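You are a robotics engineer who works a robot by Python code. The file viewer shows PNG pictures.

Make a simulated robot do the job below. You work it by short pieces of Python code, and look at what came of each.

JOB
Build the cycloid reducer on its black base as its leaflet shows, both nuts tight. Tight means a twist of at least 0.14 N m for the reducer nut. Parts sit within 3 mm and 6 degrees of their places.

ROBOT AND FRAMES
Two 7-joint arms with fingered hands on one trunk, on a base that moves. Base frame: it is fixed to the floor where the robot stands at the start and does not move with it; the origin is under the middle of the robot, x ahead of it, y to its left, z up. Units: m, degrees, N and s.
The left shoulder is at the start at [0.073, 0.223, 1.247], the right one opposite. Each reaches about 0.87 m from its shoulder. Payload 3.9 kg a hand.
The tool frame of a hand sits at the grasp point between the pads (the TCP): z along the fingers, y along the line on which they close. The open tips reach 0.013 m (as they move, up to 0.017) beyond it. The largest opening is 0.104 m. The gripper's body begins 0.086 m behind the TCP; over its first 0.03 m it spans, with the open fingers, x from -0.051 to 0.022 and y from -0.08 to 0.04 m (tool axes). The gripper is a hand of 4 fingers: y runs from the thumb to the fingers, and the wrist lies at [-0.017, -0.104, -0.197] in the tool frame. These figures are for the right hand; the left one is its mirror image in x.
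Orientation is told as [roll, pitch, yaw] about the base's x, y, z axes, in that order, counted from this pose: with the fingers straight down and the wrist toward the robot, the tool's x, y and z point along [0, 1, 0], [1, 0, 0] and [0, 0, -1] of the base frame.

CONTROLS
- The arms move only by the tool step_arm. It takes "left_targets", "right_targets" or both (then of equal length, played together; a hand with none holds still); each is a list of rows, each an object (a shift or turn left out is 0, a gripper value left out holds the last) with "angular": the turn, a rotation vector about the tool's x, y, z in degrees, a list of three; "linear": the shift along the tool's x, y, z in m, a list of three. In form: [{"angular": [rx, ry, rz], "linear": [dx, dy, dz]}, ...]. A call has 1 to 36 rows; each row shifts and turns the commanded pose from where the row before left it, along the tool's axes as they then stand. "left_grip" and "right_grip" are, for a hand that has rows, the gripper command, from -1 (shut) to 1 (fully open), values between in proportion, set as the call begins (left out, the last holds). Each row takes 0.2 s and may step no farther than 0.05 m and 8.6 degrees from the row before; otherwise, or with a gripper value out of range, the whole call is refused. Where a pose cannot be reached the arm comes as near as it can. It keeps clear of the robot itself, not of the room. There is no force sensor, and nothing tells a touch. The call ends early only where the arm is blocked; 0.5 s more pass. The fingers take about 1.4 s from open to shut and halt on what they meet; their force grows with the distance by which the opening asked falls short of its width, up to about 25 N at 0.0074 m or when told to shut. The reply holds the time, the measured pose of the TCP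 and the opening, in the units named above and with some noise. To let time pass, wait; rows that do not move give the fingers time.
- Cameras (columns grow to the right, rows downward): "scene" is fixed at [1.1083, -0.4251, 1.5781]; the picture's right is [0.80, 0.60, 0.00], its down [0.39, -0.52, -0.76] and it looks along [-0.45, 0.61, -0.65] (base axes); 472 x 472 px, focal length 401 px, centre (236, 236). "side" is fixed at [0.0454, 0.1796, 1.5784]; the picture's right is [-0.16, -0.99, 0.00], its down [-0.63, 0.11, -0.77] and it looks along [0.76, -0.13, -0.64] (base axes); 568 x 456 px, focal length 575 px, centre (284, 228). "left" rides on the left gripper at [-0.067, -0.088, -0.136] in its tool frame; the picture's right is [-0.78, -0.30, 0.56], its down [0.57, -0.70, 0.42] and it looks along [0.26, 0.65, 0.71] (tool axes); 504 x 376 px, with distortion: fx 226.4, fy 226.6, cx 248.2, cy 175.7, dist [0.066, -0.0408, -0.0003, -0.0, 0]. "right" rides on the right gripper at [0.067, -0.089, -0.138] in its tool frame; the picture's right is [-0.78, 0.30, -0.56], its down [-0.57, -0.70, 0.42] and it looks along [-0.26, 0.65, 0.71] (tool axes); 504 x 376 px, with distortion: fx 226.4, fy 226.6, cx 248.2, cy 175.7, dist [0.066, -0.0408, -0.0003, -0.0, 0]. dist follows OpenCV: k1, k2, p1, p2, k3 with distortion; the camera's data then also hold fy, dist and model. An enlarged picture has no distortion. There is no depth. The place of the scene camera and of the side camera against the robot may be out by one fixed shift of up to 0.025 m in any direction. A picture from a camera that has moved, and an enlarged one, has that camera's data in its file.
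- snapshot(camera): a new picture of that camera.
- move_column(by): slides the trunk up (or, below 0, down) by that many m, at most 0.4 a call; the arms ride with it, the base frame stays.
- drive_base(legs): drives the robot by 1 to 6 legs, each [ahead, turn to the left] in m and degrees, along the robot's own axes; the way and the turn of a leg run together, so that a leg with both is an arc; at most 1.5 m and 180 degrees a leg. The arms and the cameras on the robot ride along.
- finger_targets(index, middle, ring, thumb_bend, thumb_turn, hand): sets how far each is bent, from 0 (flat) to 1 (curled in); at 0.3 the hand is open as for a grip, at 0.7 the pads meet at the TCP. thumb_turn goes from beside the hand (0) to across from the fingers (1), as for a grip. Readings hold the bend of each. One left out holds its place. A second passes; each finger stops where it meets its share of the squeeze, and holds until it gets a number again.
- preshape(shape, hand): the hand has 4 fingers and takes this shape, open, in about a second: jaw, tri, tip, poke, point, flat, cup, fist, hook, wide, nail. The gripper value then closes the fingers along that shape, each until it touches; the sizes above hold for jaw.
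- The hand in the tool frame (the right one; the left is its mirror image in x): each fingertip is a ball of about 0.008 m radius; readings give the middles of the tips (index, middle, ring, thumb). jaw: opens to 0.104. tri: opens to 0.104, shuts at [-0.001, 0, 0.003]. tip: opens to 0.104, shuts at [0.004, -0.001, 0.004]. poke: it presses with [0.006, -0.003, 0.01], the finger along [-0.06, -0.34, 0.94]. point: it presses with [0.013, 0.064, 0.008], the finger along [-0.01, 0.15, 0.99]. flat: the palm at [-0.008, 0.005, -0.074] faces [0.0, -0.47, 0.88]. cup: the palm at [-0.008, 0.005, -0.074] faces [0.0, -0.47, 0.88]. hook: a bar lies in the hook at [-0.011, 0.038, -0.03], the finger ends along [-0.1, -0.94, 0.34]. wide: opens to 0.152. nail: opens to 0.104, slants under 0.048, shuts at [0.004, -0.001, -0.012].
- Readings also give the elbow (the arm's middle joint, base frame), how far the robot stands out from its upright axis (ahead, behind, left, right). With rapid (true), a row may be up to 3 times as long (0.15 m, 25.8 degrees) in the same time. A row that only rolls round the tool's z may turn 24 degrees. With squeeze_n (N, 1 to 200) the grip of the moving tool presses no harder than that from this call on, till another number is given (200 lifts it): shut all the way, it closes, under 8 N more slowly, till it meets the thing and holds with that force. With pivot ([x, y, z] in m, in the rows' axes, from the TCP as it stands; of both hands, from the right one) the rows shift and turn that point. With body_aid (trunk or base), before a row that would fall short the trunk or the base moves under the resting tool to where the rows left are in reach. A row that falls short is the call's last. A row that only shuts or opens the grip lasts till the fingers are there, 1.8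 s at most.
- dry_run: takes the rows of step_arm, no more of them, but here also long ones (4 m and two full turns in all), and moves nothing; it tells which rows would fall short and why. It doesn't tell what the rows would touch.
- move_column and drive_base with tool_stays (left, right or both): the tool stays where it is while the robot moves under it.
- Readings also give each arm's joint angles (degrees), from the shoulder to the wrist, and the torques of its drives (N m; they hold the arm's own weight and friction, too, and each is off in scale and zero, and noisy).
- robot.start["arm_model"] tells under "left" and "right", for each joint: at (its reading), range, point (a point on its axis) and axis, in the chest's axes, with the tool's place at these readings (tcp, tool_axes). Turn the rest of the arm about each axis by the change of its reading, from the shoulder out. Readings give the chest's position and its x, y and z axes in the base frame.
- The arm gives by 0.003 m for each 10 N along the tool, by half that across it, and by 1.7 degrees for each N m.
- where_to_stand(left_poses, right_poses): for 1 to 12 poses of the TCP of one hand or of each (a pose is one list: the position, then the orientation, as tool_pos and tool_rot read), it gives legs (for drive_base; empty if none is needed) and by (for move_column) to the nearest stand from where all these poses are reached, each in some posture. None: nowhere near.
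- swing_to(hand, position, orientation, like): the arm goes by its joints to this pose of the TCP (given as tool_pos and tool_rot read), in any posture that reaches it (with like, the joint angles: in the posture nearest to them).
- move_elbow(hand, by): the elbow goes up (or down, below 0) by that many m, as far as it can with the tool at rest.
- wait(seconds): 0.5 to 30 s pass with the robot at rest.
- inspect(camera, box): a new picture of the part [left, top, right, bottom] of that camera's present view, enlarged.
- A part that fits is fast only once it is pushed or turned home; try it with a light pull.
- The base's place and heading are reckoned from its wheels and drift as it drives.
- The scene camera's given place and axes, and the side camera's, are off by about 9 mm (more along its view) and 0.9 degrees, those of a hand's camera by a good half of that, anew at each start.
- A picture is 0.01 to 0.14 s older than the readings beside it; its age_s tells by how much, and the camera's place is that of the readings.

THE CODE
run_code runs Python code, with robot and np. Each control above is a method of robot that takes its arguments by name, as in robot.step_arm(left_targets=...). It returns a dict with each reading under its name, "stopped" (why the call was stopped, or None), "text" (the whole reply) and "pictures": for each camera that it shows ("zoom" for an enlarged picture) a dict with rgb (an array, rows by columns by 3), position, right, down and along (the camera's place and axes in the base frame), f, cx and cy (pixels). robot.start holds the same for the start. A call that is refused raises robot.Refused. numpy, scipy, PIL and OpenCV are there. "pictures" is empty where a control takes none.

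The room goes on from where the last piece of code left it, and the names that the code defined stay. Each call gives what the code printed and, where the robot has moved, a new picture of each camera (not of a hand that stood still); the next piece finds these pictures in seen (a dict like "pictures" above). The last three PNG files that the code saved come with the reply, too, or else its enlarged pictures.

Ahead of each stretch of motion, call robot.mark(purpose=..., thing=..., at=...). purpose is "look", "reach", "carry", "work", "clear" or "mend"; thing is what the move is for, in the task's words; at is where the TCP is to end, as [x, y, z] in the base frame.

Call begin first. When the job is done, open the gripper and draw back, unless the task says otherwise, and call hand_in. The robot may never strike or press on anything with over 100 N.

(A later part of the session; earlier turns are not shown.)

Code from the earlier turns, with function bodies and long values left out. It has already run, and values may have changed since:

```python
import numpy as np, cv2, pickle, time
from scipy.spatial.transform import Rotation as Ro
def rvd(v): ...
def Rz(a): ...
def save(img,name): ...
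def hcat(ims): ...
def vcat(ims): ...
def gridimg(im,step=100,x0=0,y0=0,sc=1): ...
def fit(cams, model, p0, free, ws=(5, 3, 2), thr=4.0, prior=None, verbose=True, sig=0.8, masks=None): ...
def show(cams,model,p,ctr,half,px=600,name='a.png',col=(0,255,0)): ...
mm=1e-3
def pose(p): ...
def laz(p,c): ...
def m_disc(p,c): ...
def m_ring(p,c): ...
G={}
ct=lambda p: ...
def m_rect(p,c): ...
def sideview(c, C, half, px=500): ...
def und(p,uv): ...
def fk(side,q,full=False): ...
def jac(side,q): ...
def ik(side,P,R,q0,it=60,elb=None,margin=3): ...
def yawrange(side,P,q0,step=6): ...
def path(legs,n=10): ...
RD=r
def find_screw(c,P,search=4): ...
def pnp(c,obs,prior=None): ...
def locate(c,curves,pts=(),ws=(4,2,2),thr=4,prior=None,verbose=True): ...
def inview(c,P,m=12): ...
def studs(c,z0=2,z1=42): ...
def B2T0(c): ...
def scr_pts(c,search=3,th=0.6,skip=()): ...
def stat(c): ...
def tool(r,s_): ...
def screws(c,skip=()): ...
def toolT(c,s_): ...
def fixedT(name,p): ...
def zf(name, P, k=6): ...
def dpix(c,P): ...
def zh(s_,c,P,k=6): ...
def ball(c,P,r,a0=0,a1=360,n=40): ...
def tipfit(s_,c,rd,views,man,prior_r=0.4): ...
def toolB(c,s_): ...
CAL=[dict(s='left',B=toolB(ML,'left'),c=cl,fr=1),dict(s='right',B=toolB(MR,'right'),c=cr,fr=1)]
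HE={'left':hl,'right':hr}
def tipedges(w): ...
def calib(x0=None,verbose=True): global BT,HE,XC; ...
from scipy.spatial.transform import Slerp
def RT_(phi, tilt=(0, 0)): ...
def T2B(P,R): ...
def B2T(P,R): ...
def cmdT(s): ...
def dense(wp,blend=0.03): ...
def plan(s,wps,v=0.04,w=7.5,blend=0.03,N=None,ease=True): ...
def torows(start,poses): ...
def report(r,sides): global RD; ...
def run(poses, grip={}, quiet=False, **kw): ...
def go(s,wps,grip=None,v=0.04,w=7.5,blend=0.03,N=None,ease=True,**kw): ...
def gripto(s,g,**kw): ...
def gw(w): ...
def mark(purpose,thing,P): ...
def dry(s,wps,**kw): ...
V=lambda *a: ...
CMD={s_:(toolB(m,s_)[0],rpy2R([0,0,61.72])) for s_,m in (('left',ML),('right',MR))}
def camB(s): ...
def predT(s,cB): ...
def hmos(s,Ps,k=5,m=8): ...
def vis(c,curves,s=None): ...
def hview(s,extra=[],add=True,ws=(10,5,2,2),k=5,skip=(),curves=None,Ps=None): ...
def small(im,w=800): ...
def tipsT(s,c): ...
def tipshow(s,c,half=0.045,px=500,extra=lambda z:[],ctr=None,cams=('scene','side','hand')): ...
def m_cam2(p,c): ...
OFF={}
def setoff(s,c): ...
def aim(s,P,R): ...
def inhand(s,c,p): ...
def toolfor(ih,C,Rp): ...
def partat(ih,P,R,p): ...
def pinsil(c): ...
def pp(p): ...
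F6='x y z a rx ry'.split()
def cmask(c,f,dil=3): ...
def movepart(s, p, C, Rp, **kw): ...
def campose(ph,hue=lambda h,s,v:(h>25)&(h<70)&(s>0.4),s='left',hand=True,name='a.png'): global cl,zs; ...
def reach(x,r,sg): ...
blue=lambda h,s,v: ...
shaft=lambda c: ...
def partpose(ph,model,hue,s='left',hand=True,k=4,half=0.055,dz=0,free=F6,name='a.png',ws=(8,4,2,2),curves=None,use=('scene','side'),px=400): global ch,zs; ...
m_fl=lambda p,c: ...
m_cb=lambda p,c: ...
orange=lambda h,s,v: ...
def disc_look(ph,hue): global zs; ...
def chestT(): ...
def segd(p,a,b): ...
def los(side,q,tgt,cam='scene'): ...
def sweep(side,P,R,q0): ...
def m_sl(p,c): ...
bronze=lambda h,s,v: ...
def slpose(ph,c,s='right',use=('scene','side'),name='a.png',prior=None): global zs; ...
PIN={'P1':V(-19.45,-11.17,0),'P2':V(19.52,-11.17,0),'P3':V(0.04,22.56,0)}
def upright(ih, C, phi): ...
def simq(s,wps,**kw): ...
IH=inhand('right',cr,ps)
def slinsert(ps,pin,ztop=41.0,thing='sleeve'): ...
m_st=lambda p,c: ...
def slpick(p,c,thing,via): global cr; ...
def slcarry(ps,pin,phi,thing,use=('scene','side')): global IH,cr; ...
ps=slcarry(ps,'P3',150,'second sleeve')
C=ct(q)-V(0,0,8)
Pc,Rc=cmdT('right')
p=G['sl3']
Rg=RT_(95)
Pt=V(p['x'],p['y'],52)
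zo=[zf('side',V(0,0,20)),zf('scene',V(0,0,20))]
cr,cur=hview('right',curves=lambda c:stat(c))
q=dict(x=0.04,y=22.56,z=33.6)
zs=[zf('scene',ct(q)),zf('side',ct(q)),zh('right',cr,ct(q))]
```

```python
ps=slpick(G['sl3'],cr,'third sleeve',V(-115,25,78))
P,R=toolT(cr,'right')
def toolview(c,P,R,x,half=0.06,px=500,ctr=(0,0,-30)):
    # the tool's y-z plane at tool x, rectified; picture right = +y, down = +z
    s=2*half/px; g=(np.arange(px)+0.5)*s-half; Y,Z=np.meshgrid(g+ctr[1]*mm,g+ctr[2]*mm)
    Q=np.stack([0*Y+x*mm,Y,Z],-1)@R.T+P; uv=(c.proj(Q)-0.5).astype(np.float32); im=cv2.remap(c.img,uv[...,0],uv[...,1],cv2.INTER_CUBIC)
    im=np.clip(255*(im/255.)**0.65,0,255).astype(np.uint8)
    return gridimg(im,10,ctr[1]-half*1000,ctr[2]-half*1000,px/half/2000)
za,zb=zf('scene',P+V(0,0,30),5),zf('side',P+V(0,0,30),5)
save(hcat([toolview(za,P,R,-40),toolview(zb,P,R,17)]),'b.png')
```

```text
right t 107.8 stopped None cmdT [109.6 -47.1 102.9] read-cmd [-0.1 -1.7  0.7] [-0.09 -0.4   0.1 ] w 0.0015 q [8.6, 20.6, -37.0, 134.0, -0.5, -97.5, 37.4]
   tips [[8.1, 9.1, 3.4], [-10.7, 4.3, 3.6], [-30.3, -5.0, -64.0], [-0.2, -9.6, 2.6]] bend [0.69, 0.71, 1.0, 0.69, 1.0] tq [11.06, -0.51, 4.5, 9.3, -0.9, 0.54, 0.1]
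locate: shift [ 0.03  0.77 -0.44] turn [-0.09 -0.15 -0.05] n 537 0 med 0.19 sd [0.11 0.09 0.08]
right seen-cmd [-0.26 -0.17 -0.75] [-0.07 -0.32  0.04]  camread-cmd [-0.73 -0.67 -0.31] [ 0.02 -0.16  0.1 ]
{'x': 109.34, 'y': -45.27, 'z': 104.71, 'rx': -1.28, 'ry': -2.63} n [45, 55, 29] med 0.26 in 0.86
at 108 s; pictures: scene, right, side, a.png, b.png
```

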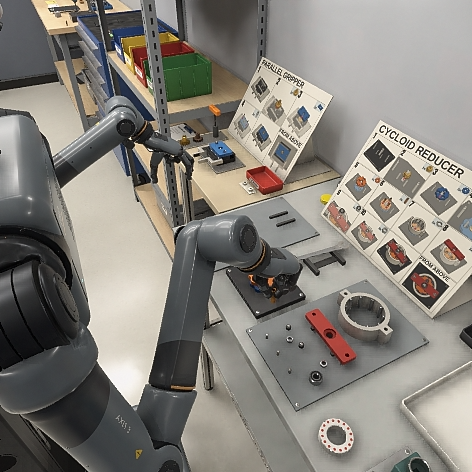

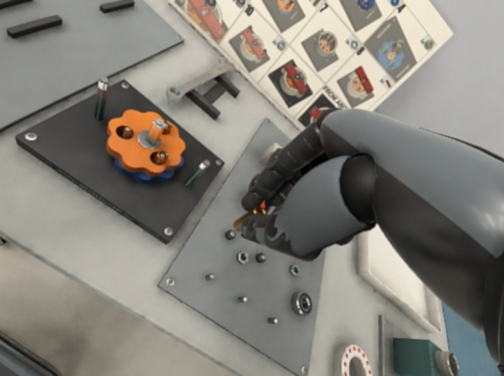

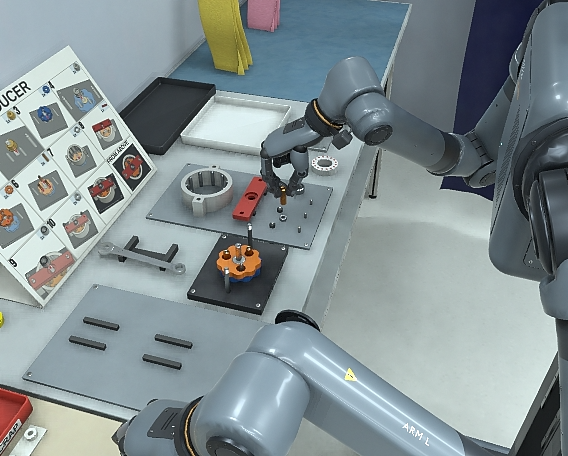

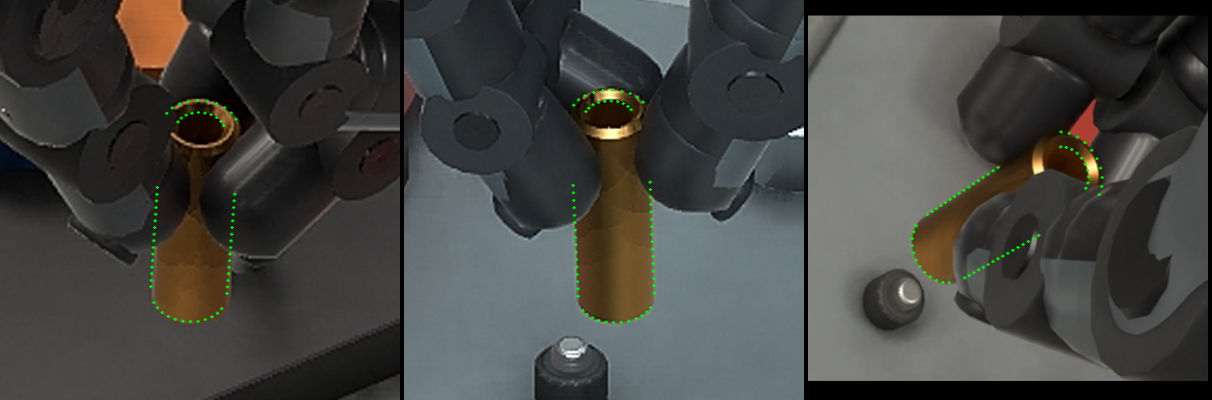

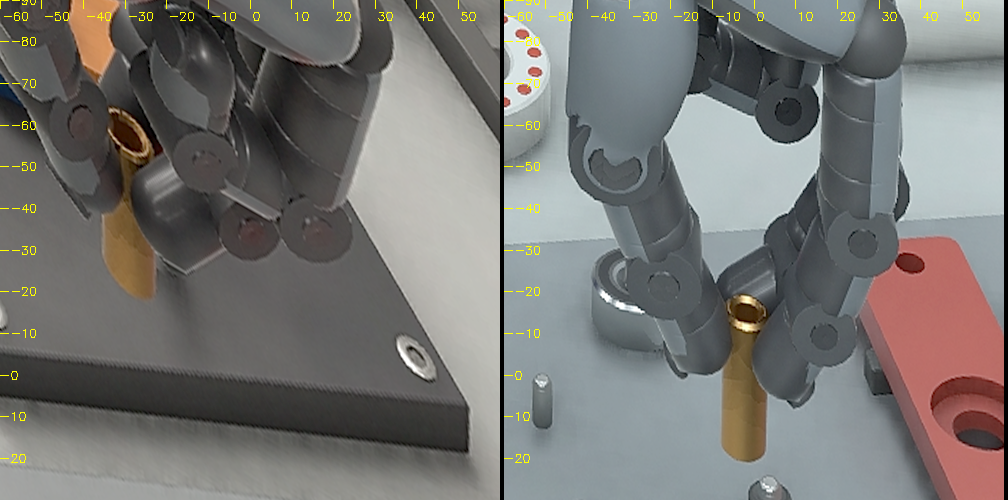

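```python
ps=slcarry(ps,'P1',130,'third sleeve')
```

```text
[-0.0002  0.002  -0.0026]
sim q [ 18.  17. -44. 115.  19. -76.  15.] worst 0.0
right t 110.0 stopped None cmdT [-18.1 -13.2  68.4] read-cmd [ 1.1 -0.7  0.4] [ 0.19  0.05 -0.06] w 0.0008 q [20.2, 16.4, -42.1, 117.9, 20.2, -80.2, 15.9]
   tips [[8.1, 9.1, 3.4], [-10.4, 3.5, 4.3], [-29.8, -4.2, -64.1], [-0.2, -9.6, 2.6]] bend [0.69, 0.71, 1.0, 0.69, 1.0] tq [14.47, -2.13, 5.71, 9.79, -0.84, 0.57, 0.13]
locate: shift [-0.09  0.32  1.02] turn [-0.01 -0.16 -0.03] n 559 0 med 0.21 sd [0.06 0.06 0.08]
right seen-cmd [ 0.16  0.08 -0.83] [ 0.16 -0.01 -0.04]  camread-cmd [-0.2  -0.23 -1.81] [ 0.16  0.15 -0.01]
predicted {'x': -18.99, 'y': -11.39, 'z': 70.17, 'a': 35.21, 'rx': 0.16, 'ry': -0.01}
{'x': -18.91, 'y': -11.11, 'z': 69.96, 'rx': -1.66, 'ry': 0.8} n [36, 53, 44] med 0.42 in 0.74
bottom [ 0.0587 -0.9391 35.4812]
at 110 s; pictures: scene, right, side, a.png
```

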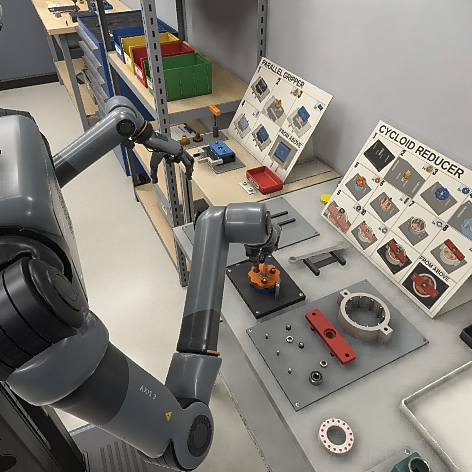

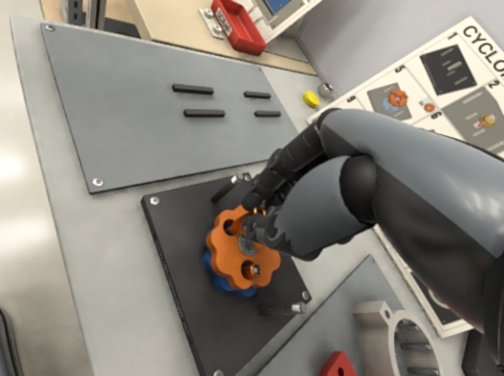

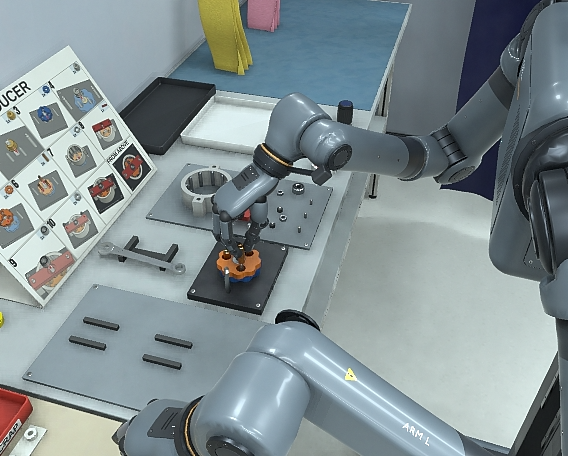

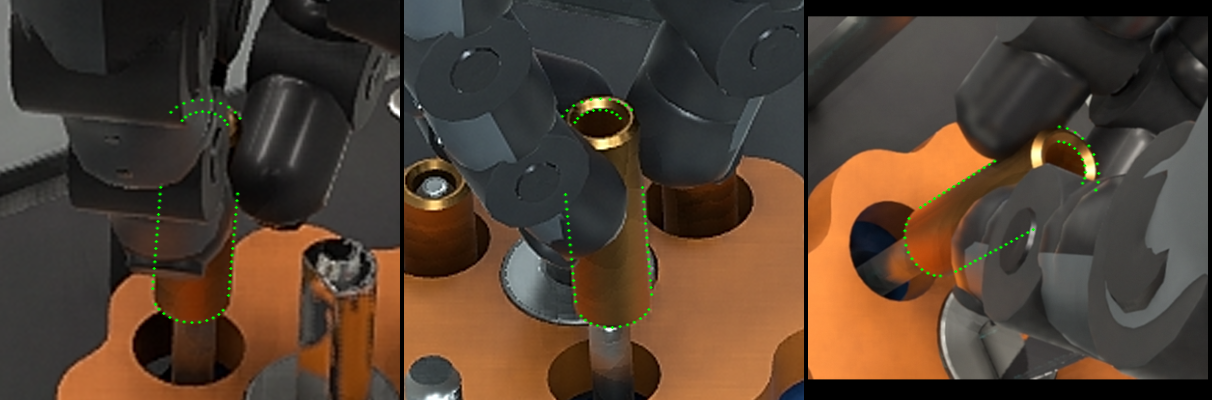

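```python
w=movepart('right',ps,PIN['P1']+V(0,0,68.8),Rz(ps['a']+17))
mark('carry','third sleeve',w[0])
go('right',[w],v=0.004,w=7)
cr,cur=hview('right',curves=lambda c:stat(c))
q=dict(ps,x=-19.45,y=-11.17,z=68.8,a=ps['a']+17,rx=0,ry=0)
ps=slpose(q,cr,prior=dict(x=1,y=1,z=0.7,rx=1.5,ry=1.5)); print('bottom',(pose(ps)[0]+pose(ps)[1]@V(0,0,-34.5)-PIN['P1'])*1000); print(tipsT('right',cr)*1000)
```

```text
right t 111.1 stopped None cmdT [-18.1 -12.9  67.1] read-cmd [ 1.3 -0.8  1.3] [ 0.11 -0.17  0.08] w 0.0008 q [23.5, 20.4, -40.1, 116.8, 35.2, -77.5, -0.4]
   tips [[8.1, 9.1, 3.4], [-10.4, 3.5, 4.3], [-29.8, -4.2, -64.1], [-0.2, -9.6, 2.6]] bend [0.69, 0.71, 1.0, 0.69, 1.0] tq [15.38, -0.58, 6.94, 8.99, -0.62, 0.5, 0.06]
locate: shift [-3.4   0.57 -0.17] turn [-0.04 -0.19 -0.57] n 428 0 med 0.33 sd [0.08 0.08 0.11]
right seen-cmd [-0.15  0.54 -1.06] [-0.05 -0.23 -0.47]  camread-cmd [ 1.73 -0.4  -0.66] [-0.01 -0.04  0.11]
{'x': -19.74, 'y': -10.75, 'z': 68.59, 'rx': -0.42, 'ry': -0.35} n [23, 37, 43] med 0.33 in 0.86
bottom [-0.0783  0.1615 34.0929]
[[-30.4011 -14.013   63.0449]
 [-15.5681  -1.6418  61.8812]
 [  3.6894   9.1869 129.8966]
 [-10.2079 -17.3957  63.155 ]]
at 111 s; pictures: scene, right, side, a.png
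```

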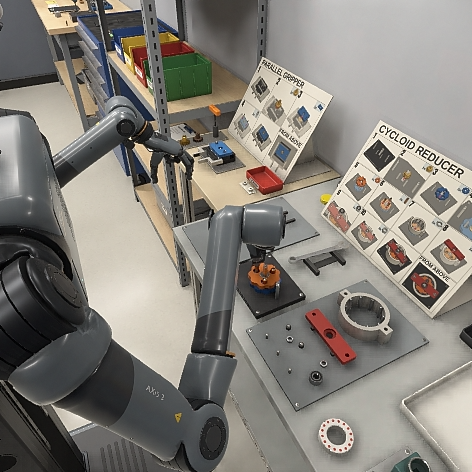

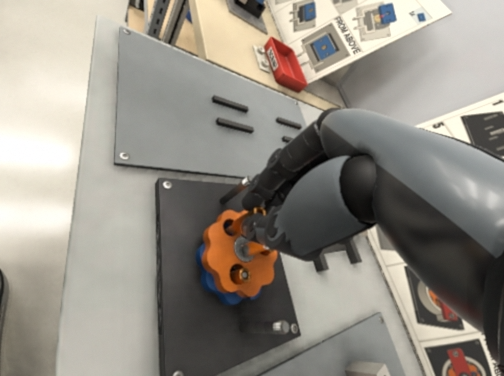

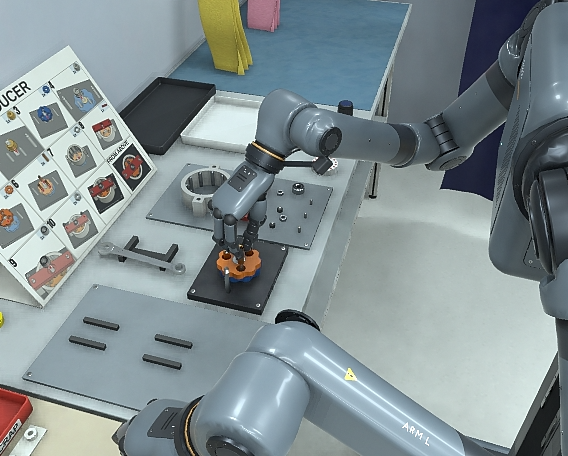

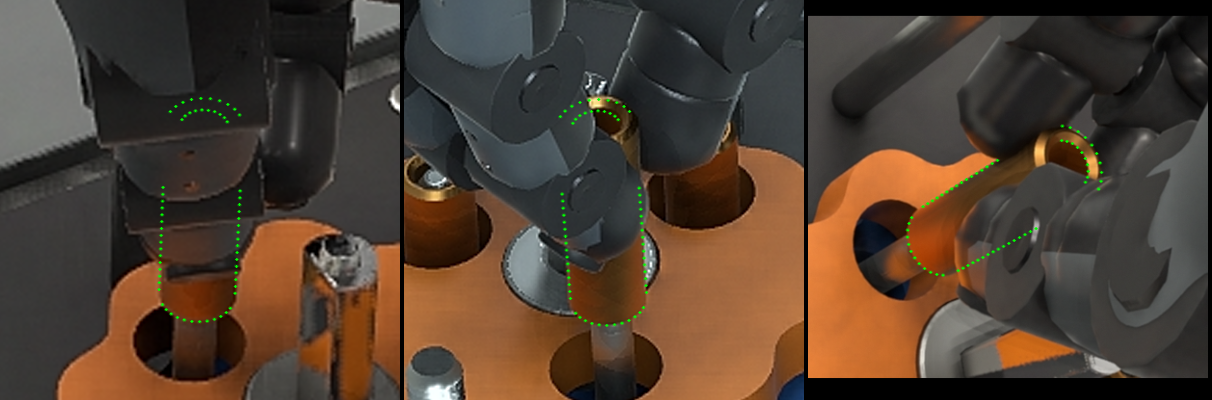

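```python
CAL.pop()
q=slinsert(ps,'P1',ztop=43,thing='third sleeve')
cr=predT('right',camB('right'))
C=ct(q)-V(0,0,8); zs=[zf('scene',C),zf('side',C),zh('right',cr,C)]
save(show(zs,m_sl,q,C,0.03,350,None),'a.png')
```

```text
right t 113.4 stopped None cmdT [-17.8 -13.3  41.5] read-cmd [2.1 0.2 0.5] [-0.12 -0.05 -0.02] w 0.0008 q [21.3, 20.7, -41.3, 114.9, 34.0, -73.5, -1.9]
   tips [[8.1, 9.1, 3.4], [-10.4, 3.5, 4.3], [-29.8, -4.2, -64.1], [-1.2, -9.8, 1.7]] bend [0.69, 0.71, 1.0, 0.69, 1.0] tq [15.35, -1.26, 6.26, 9.62, -0.68, 0.62, 0.09]
at 113 s; pictures: scene, right, side, a.png
```

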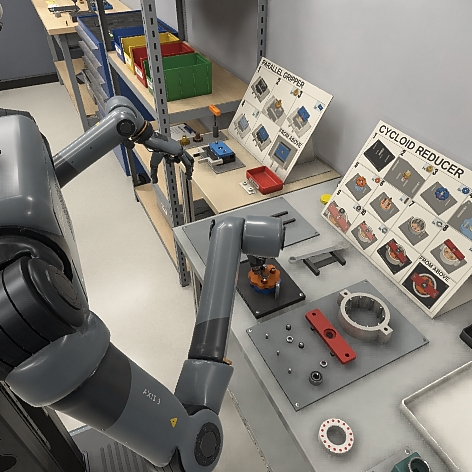

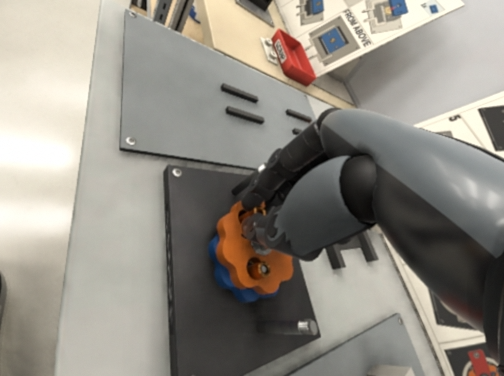

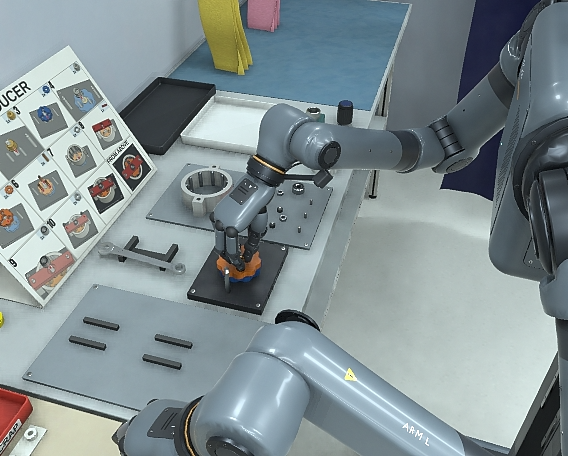

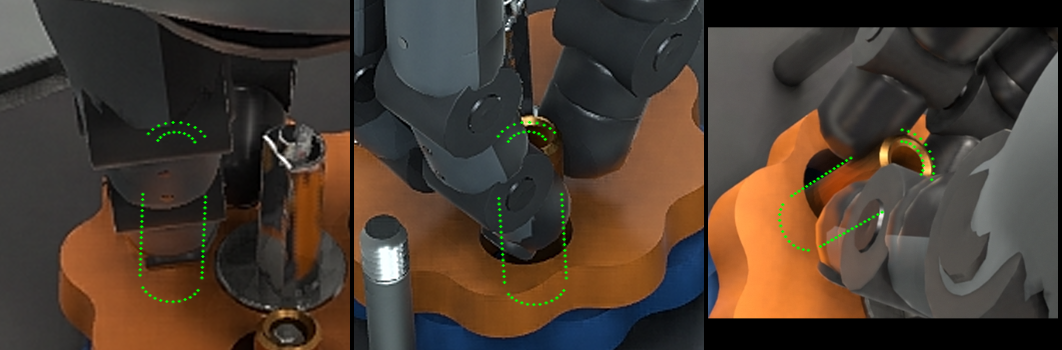

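```python
Pc,Rc=cmdT('right')
mark('clear','third sleeve',Pc+V(0,0,50))
gripto('right',gw(20),quiet=True)
p=G['ring']; Rg=RT_(90+p['a']); Pt=V(p['x'],p['y'],80)-Rg@V(-3,0,0)
mark('reach','ring',Pt-V(0,0,30))
go('right',[(Pc+V(0,0,52),Rc),(Pt+V(-60,-45,18),RT_(108)),(Pt,Rg)],grip=gw(40),v=0.04,w=8,blend=0.02,quiet=True)
r=robot.preshape(shape='wide',hand='right'); print(r['right_fingertips'],r['right_width'])
go('right',[(Pt-V(0,0,32),Rg)],grip=116/152*2-1,v=0.015)
zo=[zf('side',V(0,0,20)),zf('scene',V(0,0,20))]
G['orangeP']=fit(zo,m_disc,G['orangeP'],'x y a'.split(),ws=(4,2,2),masks=[cmask(z,orange,5) for z in zo])
cr,cur=hview('right',curves=lambda c:stat(c))
P,R=toolT(cr,'right'); zb=zf('side',P+V(0,0,20),4)
im=show(zo,lambda p,c:sum([m_st(dict(x=v[0]*1000,y=v[1]*1000,z=33.6),c) for v in PIN.values()],[]),None,V(0,0,25),0.045,420,None)
save(hcat([im,toolview(zb,P,R,8,half=0.085,px=600,ctr=(0,0,-30))]),'a.png')
```

```text
[[0.0146, 0.082, -0.0131], [-0.0111, 0.0811, -0.0111], [-0.0371, 0.0777, -0.0136], [0.0008, -0.0786, -0.0077]] 0.1416
right t 119.6 stopped None cmdT [187.2 136.8  48. ] read-cmd [ 1.3 -1.3 -0.8] [ 0.07  0.08 -0.06] w 0.1177 q [26.2, 23.3, -24.3, 96.4, 17.9, -74.7, 25.0]
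   tips [[12.7, 65.6, -1.6], [-10.9, 66.3, -0.4], [-34.7, 65.7, -2.7], [0.0, -68.0, -3.5]] bend [0.27, 0.27, 0.26, 0.04, 0.97] tq [18.53, 2.31, 6.61, 9.45, -0.94, 0.57, 0.13]
{'x': -1.9, 'y': 0.12, 'a': -1.07} n [285, 302] med 0.13 in 0.93
locate: shift [-0.57  0.81  1.94] turn [-0.06 -0.05 -0.01] n 300 0 med 0.22 sd [0.16 0.1  0.07]
right seen-cmd [ 0.94 -0.6  -0.28] [ 0.03 -0.04  0.  ]  camread-cmd [ 1.38 -1.27 -2.16] [0.09 0.   0.01]
at 120 s; pictures: scene, right, side, a.png
```

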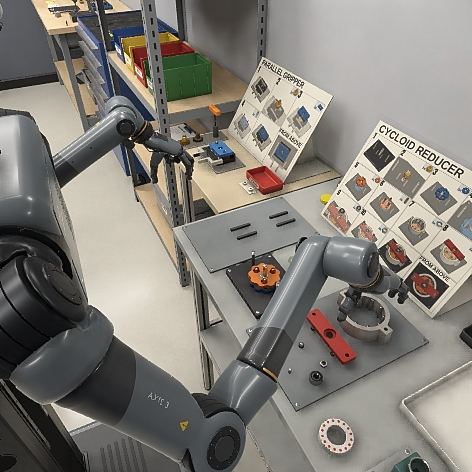

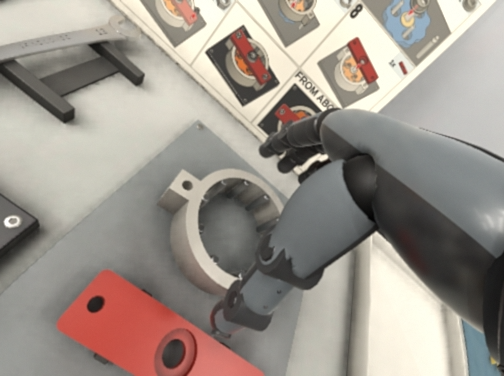

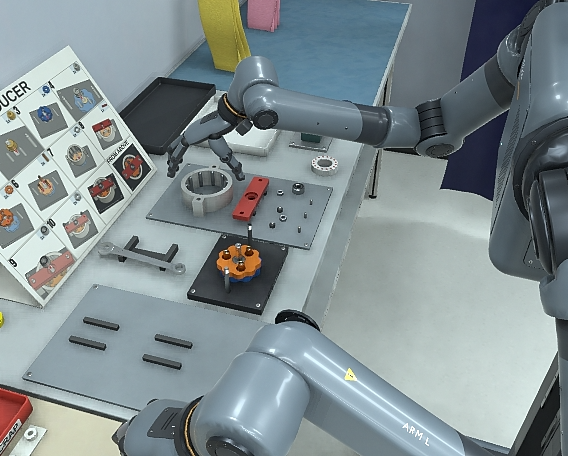

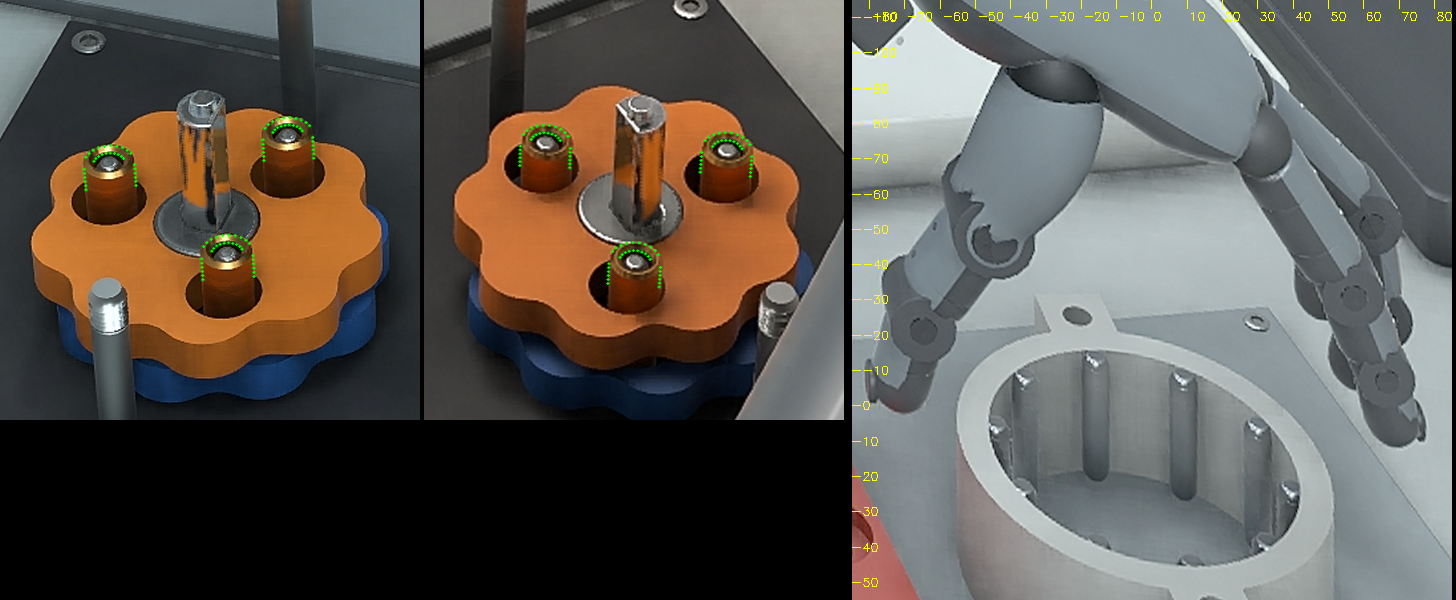

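```python
setoff('right',cr); p=G['ring']; Rg=RT_(90+p['a']); Pg=V(p['x'],p['y'],20.5)-Rg@V(-3,-0.7,0)
mark('reach','ring',Pg)
go('right',[aim('right',Pg,Rg)],v=0.012,quiet=True)
r=run({'right':[CMD['right']]*3},{'right':-1},squeeze_n=25)
zs=[zf('scene',ct(p)-V(0,0,10),4),zf('side',ct(p)-V(0,0,10),5)]
pr=fit(zs,m_ring,G['ring'],F6,ws=(8,4,2,2))
save(show(zs,m_ring,pr,ct(pr)+V(0,0,5),0.085,550,None),'a.png')
```

```text
right t 122.7 stopped None cmdT [186.2 138.1  20.8] read-cmd [ 0.6 -1.6  1.9] [ 0.31 -0.04 -0.06] w 0.1016 q [25.1, 22.5, -25.5, 93.4, 16.6, -70.8, 25.1]
   tips [[11.9, 57.4, 2.7], [-11.3, 56.0, 3.9], [-34.4, 51.3, 0.2], [0.5, -58.5, 2.1]] bend [0.31, 0.33, 0.36, 0.35, 0.98] tq [17.45, 2.58, 6.5, 8.24, -0.9, 0.39, 0.02]
{'x': 190.12, 'y': 137.5, 'z': 26.87, 'a': 6.51, 'rx': -0.01, 'ry': 0.0} n [183, 173] med 0.14 in 0.94
at 123 s; pictures: scene, right, side, a.png
```

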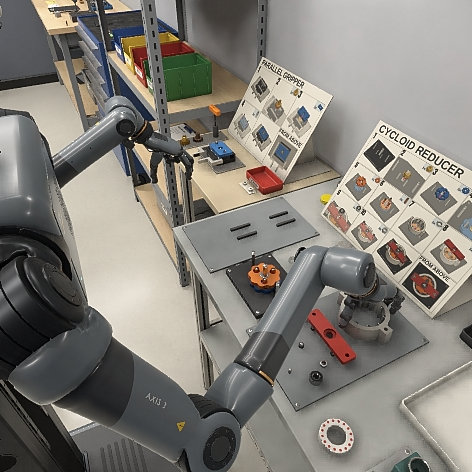

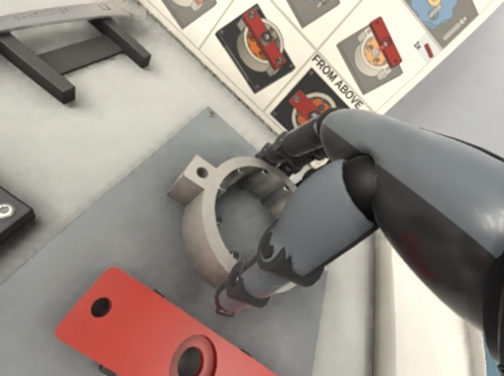

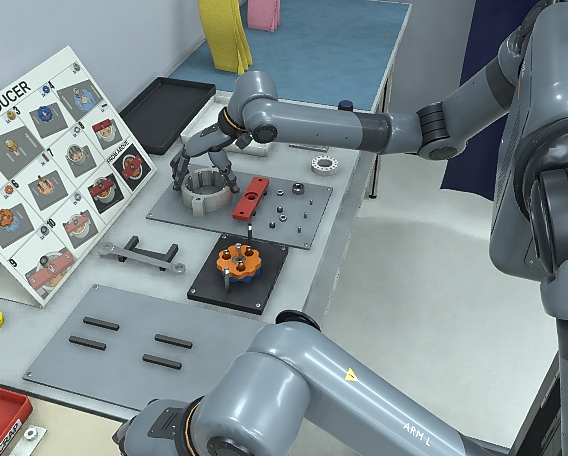

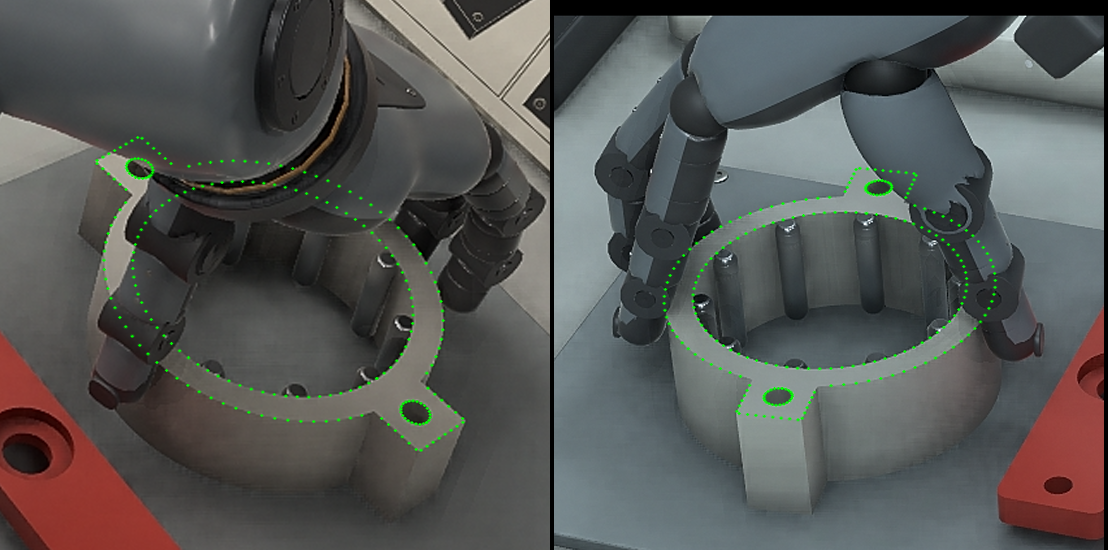

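```python
Pc,Rc=cmdT('right')
mark('carry','ring',Pc+V(0,0,25))
go('right',[(Pc+V(0,0,25),Rc)],v=0.008)
q=dict(pr,z=pr['z']+23)
zs=[zf('scene',ct(q)-V(0,0,10),4),zf('side',ct(q)-V(0,0,10),5)]
pr=fit(zs,m_ring,q,F6,ws=(16,10,5,2,2))
save(show(zs,m_ring,pr,ct(pr)+V(0,0,0),0.085,500,None),'a.png')
```

```text
right t 124.2 stopped None cmdT [186.2 138.1  45.8] read-cmd [ 0.6 -0.4  0.1] [ 0.21 -0.05 -0.06] w 0.0774 q [26.5, 22.9, -24.5, 95.5, 17.7, -74.2, 25.0]
   tips [[11.0, 44.7, 5.1], [-11.0, 39.7, 4.0], [-33.0, 42.4, -0.5], [-0.3, -42.3, 4.2]] bend [0.41, 0.46, 0.44, 0.38, 0.99] tq [19.7, 2.92, 6.99, 10.03, -0.89, 0.49, 0.05]
{'x': 186.61, 'y': 135.47, 'z': 49.52, 'a': 2.63, 'rx': -3.63, 'ry': -0.26} n [73, 58] med 0.75 in 0.51
at 124 s; pictures: scene, right, side, a.png
```

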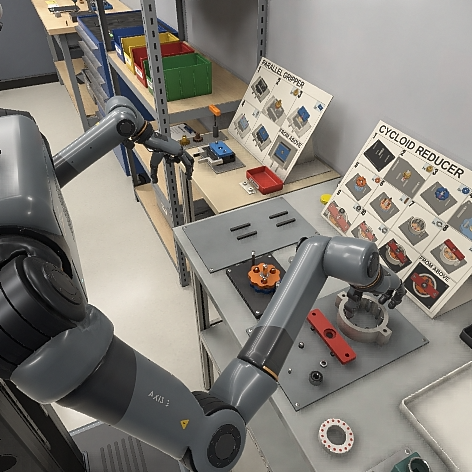

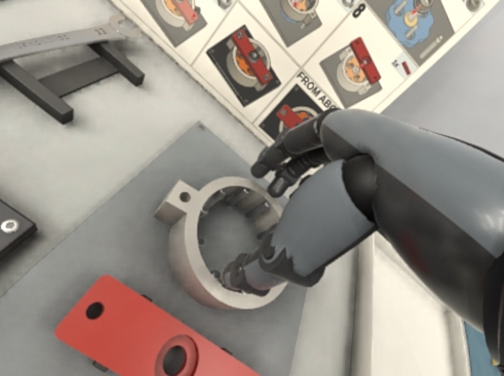

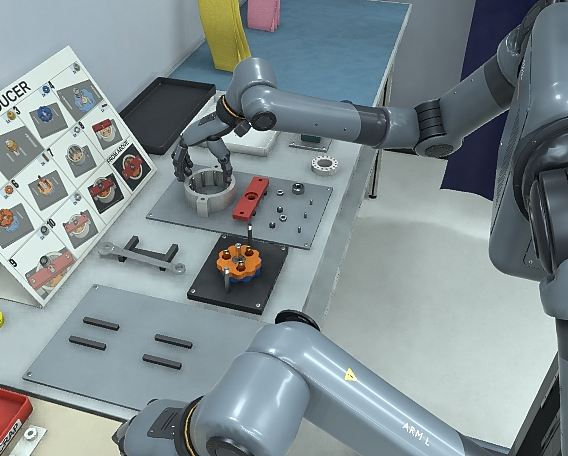

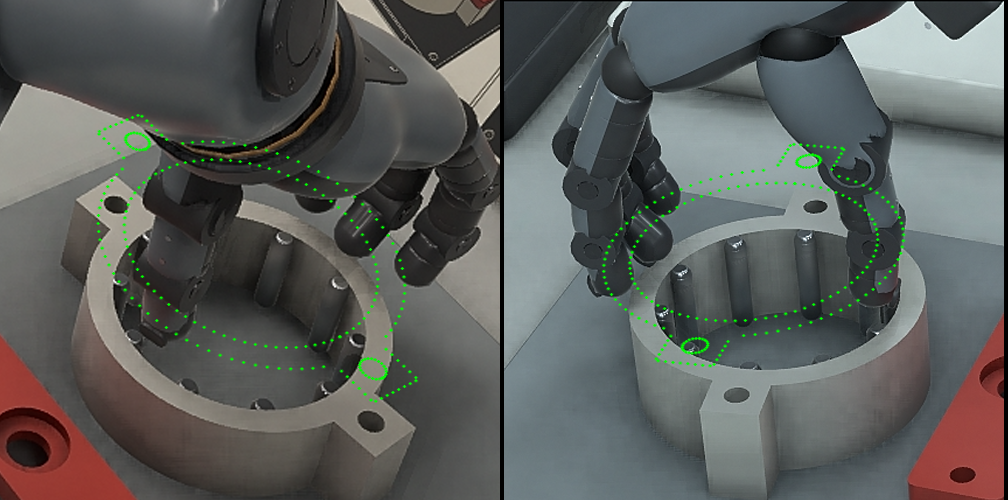

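```python
zs=[zf('scene',ct(G['ring'])-V(0,0,10),4),zf('side',ct(G['ring'])-V(0,0,10),5)]
pr=fit(zs,m_ring,dict(G['ring'],y=133),'x y a'.split(),ws=(20,12,6,3,2)); pr=fit(zs,m_ring,pr,F6,ws=(3,2))
G['ring']=dict(pr,rx=0,ry=0)
save(show(zs,m_ring,pr,ct(pr),0.085,400,None),'a.png')
def earpose(s,C,Rr,roll=18,depth=8,xe=61.3):
    # tool pose whose pinch point lies on the ear; the hand leans outward by roll
    sg=1 if s=='right' else -1
    R=Rr@rvd([0,sg*roll,0])@RT_(90)
    return np.asarray(C)+Rr@V(sg*xe,0,-depth)-R@V(sg*4.5,-1,4),R
cp,cR=chestT()
for s_ in ('left','right'):
    q=np.array(RD[s_+'_joint angles'])
    for C,Rr in ((ct(pr),Rz(pr['a'])),(V(0,0,100),Rz(0)),(V(0,0,35),Rz(0))):
        P,R=earpose(s_,C,Rr); P0,R0_=fk(s_,q); P0=cR@P0+cp; R0_=cR@R0_; sl=Slerp([0,1],Ro.from_matrix([R0_,R]))
        for t in np.linspace(0,1,10)[1:]: q,e=ik(s_,cR.T@(P0+(P-P0)*t-cp),cR.T@sl(t).as_matrix(),q,margin=1)
        pts=fk(s_,q,True)[2]@cR.T+cp
        print(s_,np.round(P*1000),np.round(q),round(e,4),'cam',np.round((P+R@HE[s_][0])*1000),'elbow',np.round(pts[3],2),'clear',round(los(s_,q,C,'scene' if s_=='right' else 'side'),3))
```

```text
{'x': 192.38, 'y': 131.18, 'a': 8.31} n [207, 173] med 0.18 in 0.94
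{'x': 192.4, 'y': 131.22, 'z': 26.92, 'a': 8.29, 'rx': -0.01, 'ry': -0.04} n [206, 174] med 0.12 in 0.95
left [126. 123.  21.] [ 31.  -7. -35.  76. -10. -69.  65.] 0.0001 cam [162.  29. 182.] elbow [-0.14 -0.26  0.14] clear 0.021
left [-67.   1.  94.] [  4.  12. -25. 129.   6. -87.  41.] 0.0 cam [-45. -97. 255.] elbow [-0.26 -0.37  0.09] clear -0.005
left [-67.   1.  29.] [ -2.  13. -27. 123.   3. -75.  40.] 0.0001 cam [-45. -97. 190.] elbow [-0.27 -0.4   0.09] clear -0.011
right [258. 142.  21.] [ 23.  27. -10.  88.  44. -67.  10.] 0.0 cam [249.  46. 170.] elbow [ 0.35 -0.3   0.15] clear 0.005
right [67.  1. 94.] [ 10.  15. -31. 126.   9. -85.  45.] 0.0 cam [ 44. -92. 243.] elbow [ 0.29 -0.37  0.1 ] clear -0.039
right [67.  1. 29.] [  4.  16. -34. 120.   6. -74.  45.] 0.0001 cam [ 44. -92. 178.] elbow [ 0.29 -0.39  0.09] clear -0.043
at 126 s; pictures: a.png
```

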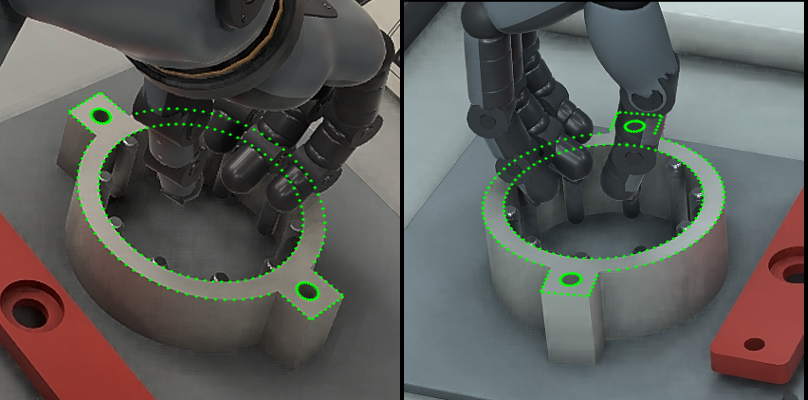

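```python
def both(wl,wr,grip={},quiet=False,lead=None,**kw):
    pk={k:kw.pop(k) for k in ('v','w','blend','N','ease') if k in kw}
    n=max(len(plan('left',wl,**pk)),len(plan('right',wr,**pk))); pk['N']=n
    pl=plan('left',wl,**pk); pr_=plan('right',wr,**pk)
    if lead: pr_=plan('right',wr,**dict(pk,N=lead))
    return run({'left':pl,'right':pr_},grip,quiet=quiet,**kw)
C,Rr=pose(G['ring']); EL=earpose('left',C,Rr); ER=earpose('right',C,Rr)
up=lambda e,h:(e[0]+V(0,0,h),e[1])
mark('mend','ring (grip it anew by both ears)',ER[0])
r=robot.preshape(shape='tip',hand='left'); print(r['left_fingertips'])
Pc,Rc=cmdT('right')
both([(V(-200,-10,150),RT_(85)),up(EL,100),up(EL,55)],[(Pc+V(10,0,25),Rc),up(ER,55)],{'left':gw(42)},v=0.045,blend=0.04,lead=8,quiet=True)
r=robot.preshape(shape='tip',hand='right'); print(r['right_fingertips'])
both([up(EL,28)],[up(ER,28)],{'right':gw(42)},v=0.012,N=4)
static=['orangeP','ring','bar']
cl,cur=hview('left',curves=lambda c:stat(c)); cr,cur2=hview('right',curves=lambda c:stat(c))
save(vcat([tipshow('left',cl,0.05,400),tipshow('right',cr,0.05,400)]),'a.png')
```

```text
[[-0.012, 0.0574, 0.0043], [0.0106, -0.0038, -0.0445], [0.0311, -0.0066, -0.054], [0.0003, -0.059, 0.0011]]
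[[0.0122, 0.053, 0.0045], [-0.0107, -0.0053, -0.0438], [-0.0301, -0.0081, -0.0517], [-0.0006, -0.0541, 0.0026]]
left t 133.7 stopped None cmdT [126.1 122.6  49.3] read-cmd [ 1.2  0.8 -0.3] [-0.14  0.05  0.02] w 0.0417 q [44.5, 11.7, -54.4, 83.1, 10.6, -72.2, 83.7]
   tips [[-9.3, 27.5, 4.8], [12.1, -3.9, -47.0], [31.1, -6.6, -54.0], [0.4, -29.7, 2.7]] bend [0.54, 0.93, 0.95, 0.53, 1.0] tq [20.19, -1.51, 6.57, 6.46, -1.66, 0.36, 0.01]
right t 133.7 stopped None cmdT [258.4 141.8  49.3] read-cmd [-0.1  0.1 -1.8] [ 0.26  0.11 -0.08] w 0.0424 q [24.0, 26.6, -7.7, 90.9, 43.1, -70.9, 10.5]
   tips [[8.7, 25.6, 3.8], [-11.3, -3.1, -46.2], [-29.7, -7.0, -54.0], [1.5, -30.4, 3.1]] bend [0.56, 0.93, 0.95, 0.53, 1.0] tq [19.42, 4.65, 6.28, 10.34, -0.52, 0.58, 0.11]
locate: shift [ 0.07 -0.53 -0.91] turn [-0.14 -0.05 -0.05] n 463 0 med 0.26 sd [0.09 0.14 0.07]
left seen-cmd [-0.47  0.1  -0.48] [-0.42  0.   -0.04]  camread-cmd [-0.76  1.    0.69] [-0.28  0.05  0.  ]
locate: shift [0.13 1.18 0.43] turn [-0.12 -0.05  0.06] n 406 0 med 0.27 sd [0.14 0.12 0.08]
right seen-cmd [ 0.34 -0.02 -2.27] [ 0.1   0.06 -0.05]  camread-cmd [ 0.17 -0.9  -2.5 ] [ 0.22  0.11 -0.11]
at 134 s; pictures: scene, right, left, side, a.png
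```

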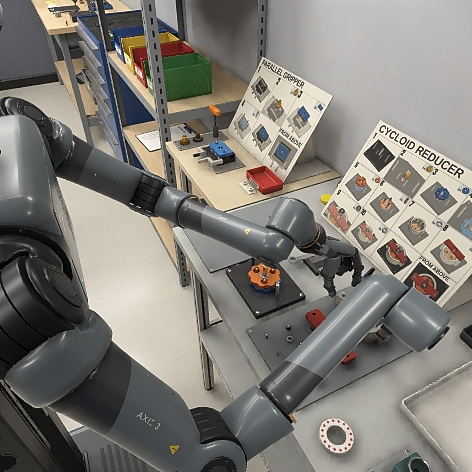

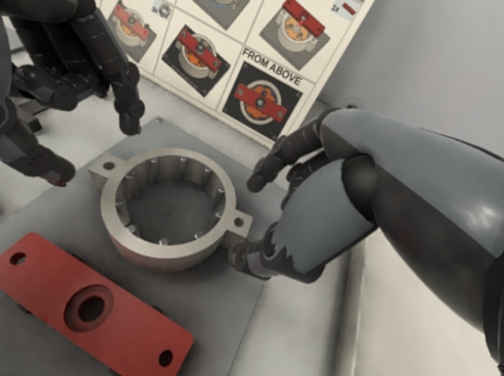

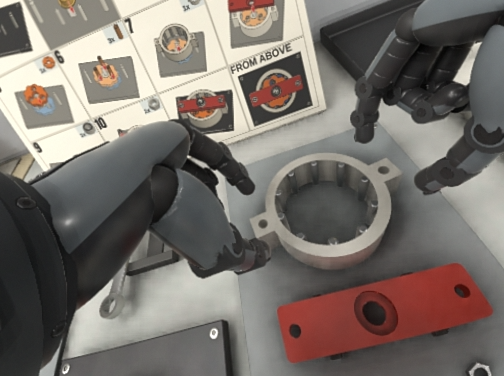

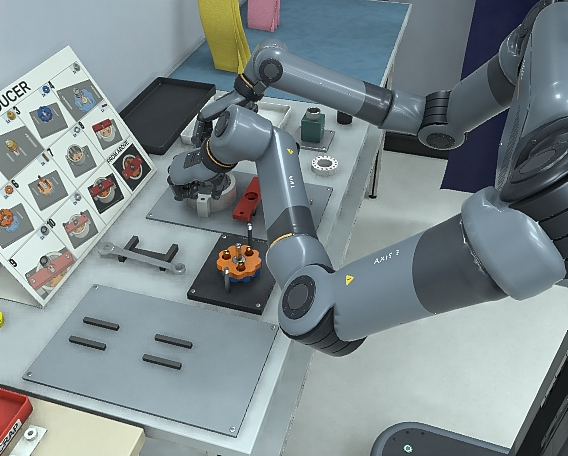

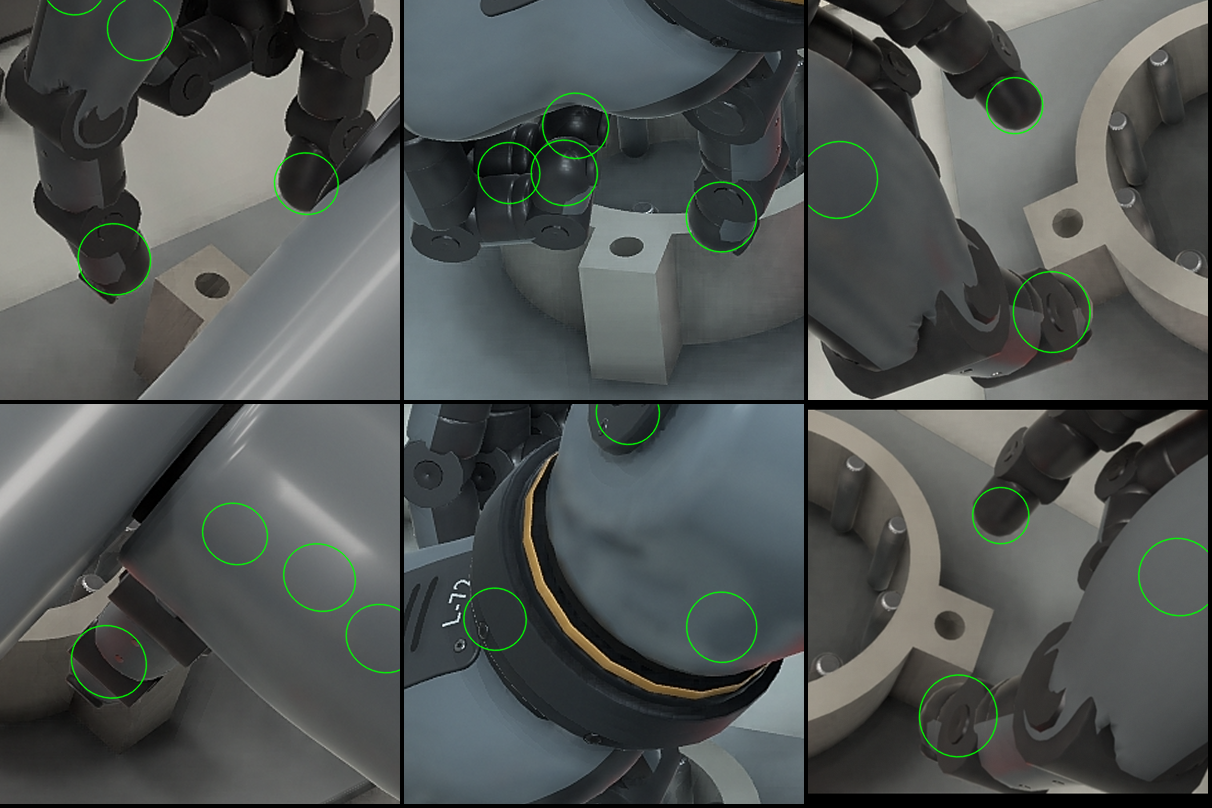

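```python
def earpose(s,C,Rr,roll=18,depth=9,xe=61.0,yaw=4):
    sg=1 if s=='right' else -1
    R=Rr@Rz(-sg*yaw)@rvd([0,sg*roll,0])@RT_(90)
    return np.asarray(C)+Rr@V(sg*xe,0,-depth)-R@V(sg*4.7,-1.2,3.5),R
setoff('left',cl); setoff('right',cr)
EL=earpose('left',C,Rr); ER=earpose('right',C,Rr)
mark('reach','ring',ER[0])
both([aim('left',*EL)],[aim('right',*ER)],v=0.011,quiet=True)
r=run({s_:[CMD[s_]]*6 for s_ in CMD},{'left':-1,'right':-1},squeeze_n=20)
def ringlook(ph,name='a.png',land=None,ws=(14,8,4,2,2),px=500):
    global cl,cr
    land=land or (lambda c:stat(c))
    cl,_=hview('left',curves=land,add=False); cr,_=hview('right',curves=land,add=False)
    q=fit([cl,cr],m_ring,ph,F6,ws=ws)
    save(show([cl,cr],m_ring,q,ct(q)-V(0,0,10),0.085,px,None),name); return q
static=['orangeP','bar']
pr=ringlook(G['ring'])
for s_,c in (('left',cl),('right',cr)): print(s_,((tipsT(s_,c)-ct(pr))@pose(pr)[1]*1000)[[0,3]])
```

```text
left t 138.3 stopped None cmdT [126.8 122.3  20.3] read-cmd [ 1.2  1.2 -1.3] [-0.15  0.04 -0.12] w 0.011 q [45.6, 12.1, -59.8, 79.6, 9.2, -70.0, 92.2]
   tips [[-8.0, 12.3, 5.4], [10.0, -3.8, -58.4], [30.0, -5.5, -64.7], [1.7, -16.8, 2.1]] bend [0.66, 1.0, 1.0, 0.63, 1.0] tq [19.63, -0.21, 7.42, 5.83, -2.32, 0.01, -0.19]
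right t 138.3 stopped None cmdT [257.9 141.7  22.1] read-cmd [ 1.1  0.2 -0.6] [-0.09 -0.38 -0.23] w 0.0138 q [22.1, 24.9, -8.9, 89.7, 38.3, -67.4, 14.0]
   tips [[8.2, 13.1, 4.2], [-11.3, -2.1, -56.7], [-30.1, -5.1, -63.9], [0.3, -16.6, 2.7]] bend [0.66, 1.0, 1.0, 0.63, 1.0] tq [18.45, 5.19, 6.95, 10.23, -0.9, 0.54, -0.03]
locate: shift [ 0.05  1.09 -0.86] turn [-0.3  -0.03  0.02] n 204 0 med 0.37 sd [0.16 0.2  0.06]
left seen-cmd [ 0.49  1.12 -1.23] [-0.6  -0.12 -0.09]  camread-cmd [0.4  0.88 0.12] [-0.31 -0.1  -0.11]
locate: shift [ 0.38 -0.76 -0.38] turn [0.14 0.07 0.02] n 139 0 med 0.43 sd [0.52 0.23 0.25]
right seen-cmd [ 0.45  0.36 -1.13] [ 0.15 -0.13 -0.29]  camread-cmd [ 0.29  0.74 -0.96] [ 0.01 -0.21 -0.32]
{'x': 192.33, 'y': 131.12, 'z': 27.21, 'a': 8.06, 'rx': 0.47, 'ry': 0.27} n [155, 221] med 0.42 in 0.74
left [[-57.0494  14.3368 -11.1831]
 [-65.1426 -15.4303 -10.7184]]
right [[ 58.7445  15.1741  -7.6869]
 [ 64.6333 -15.0179  -8.4056]]
at 138 s; pictures: scene, right, left, side, a.png
```

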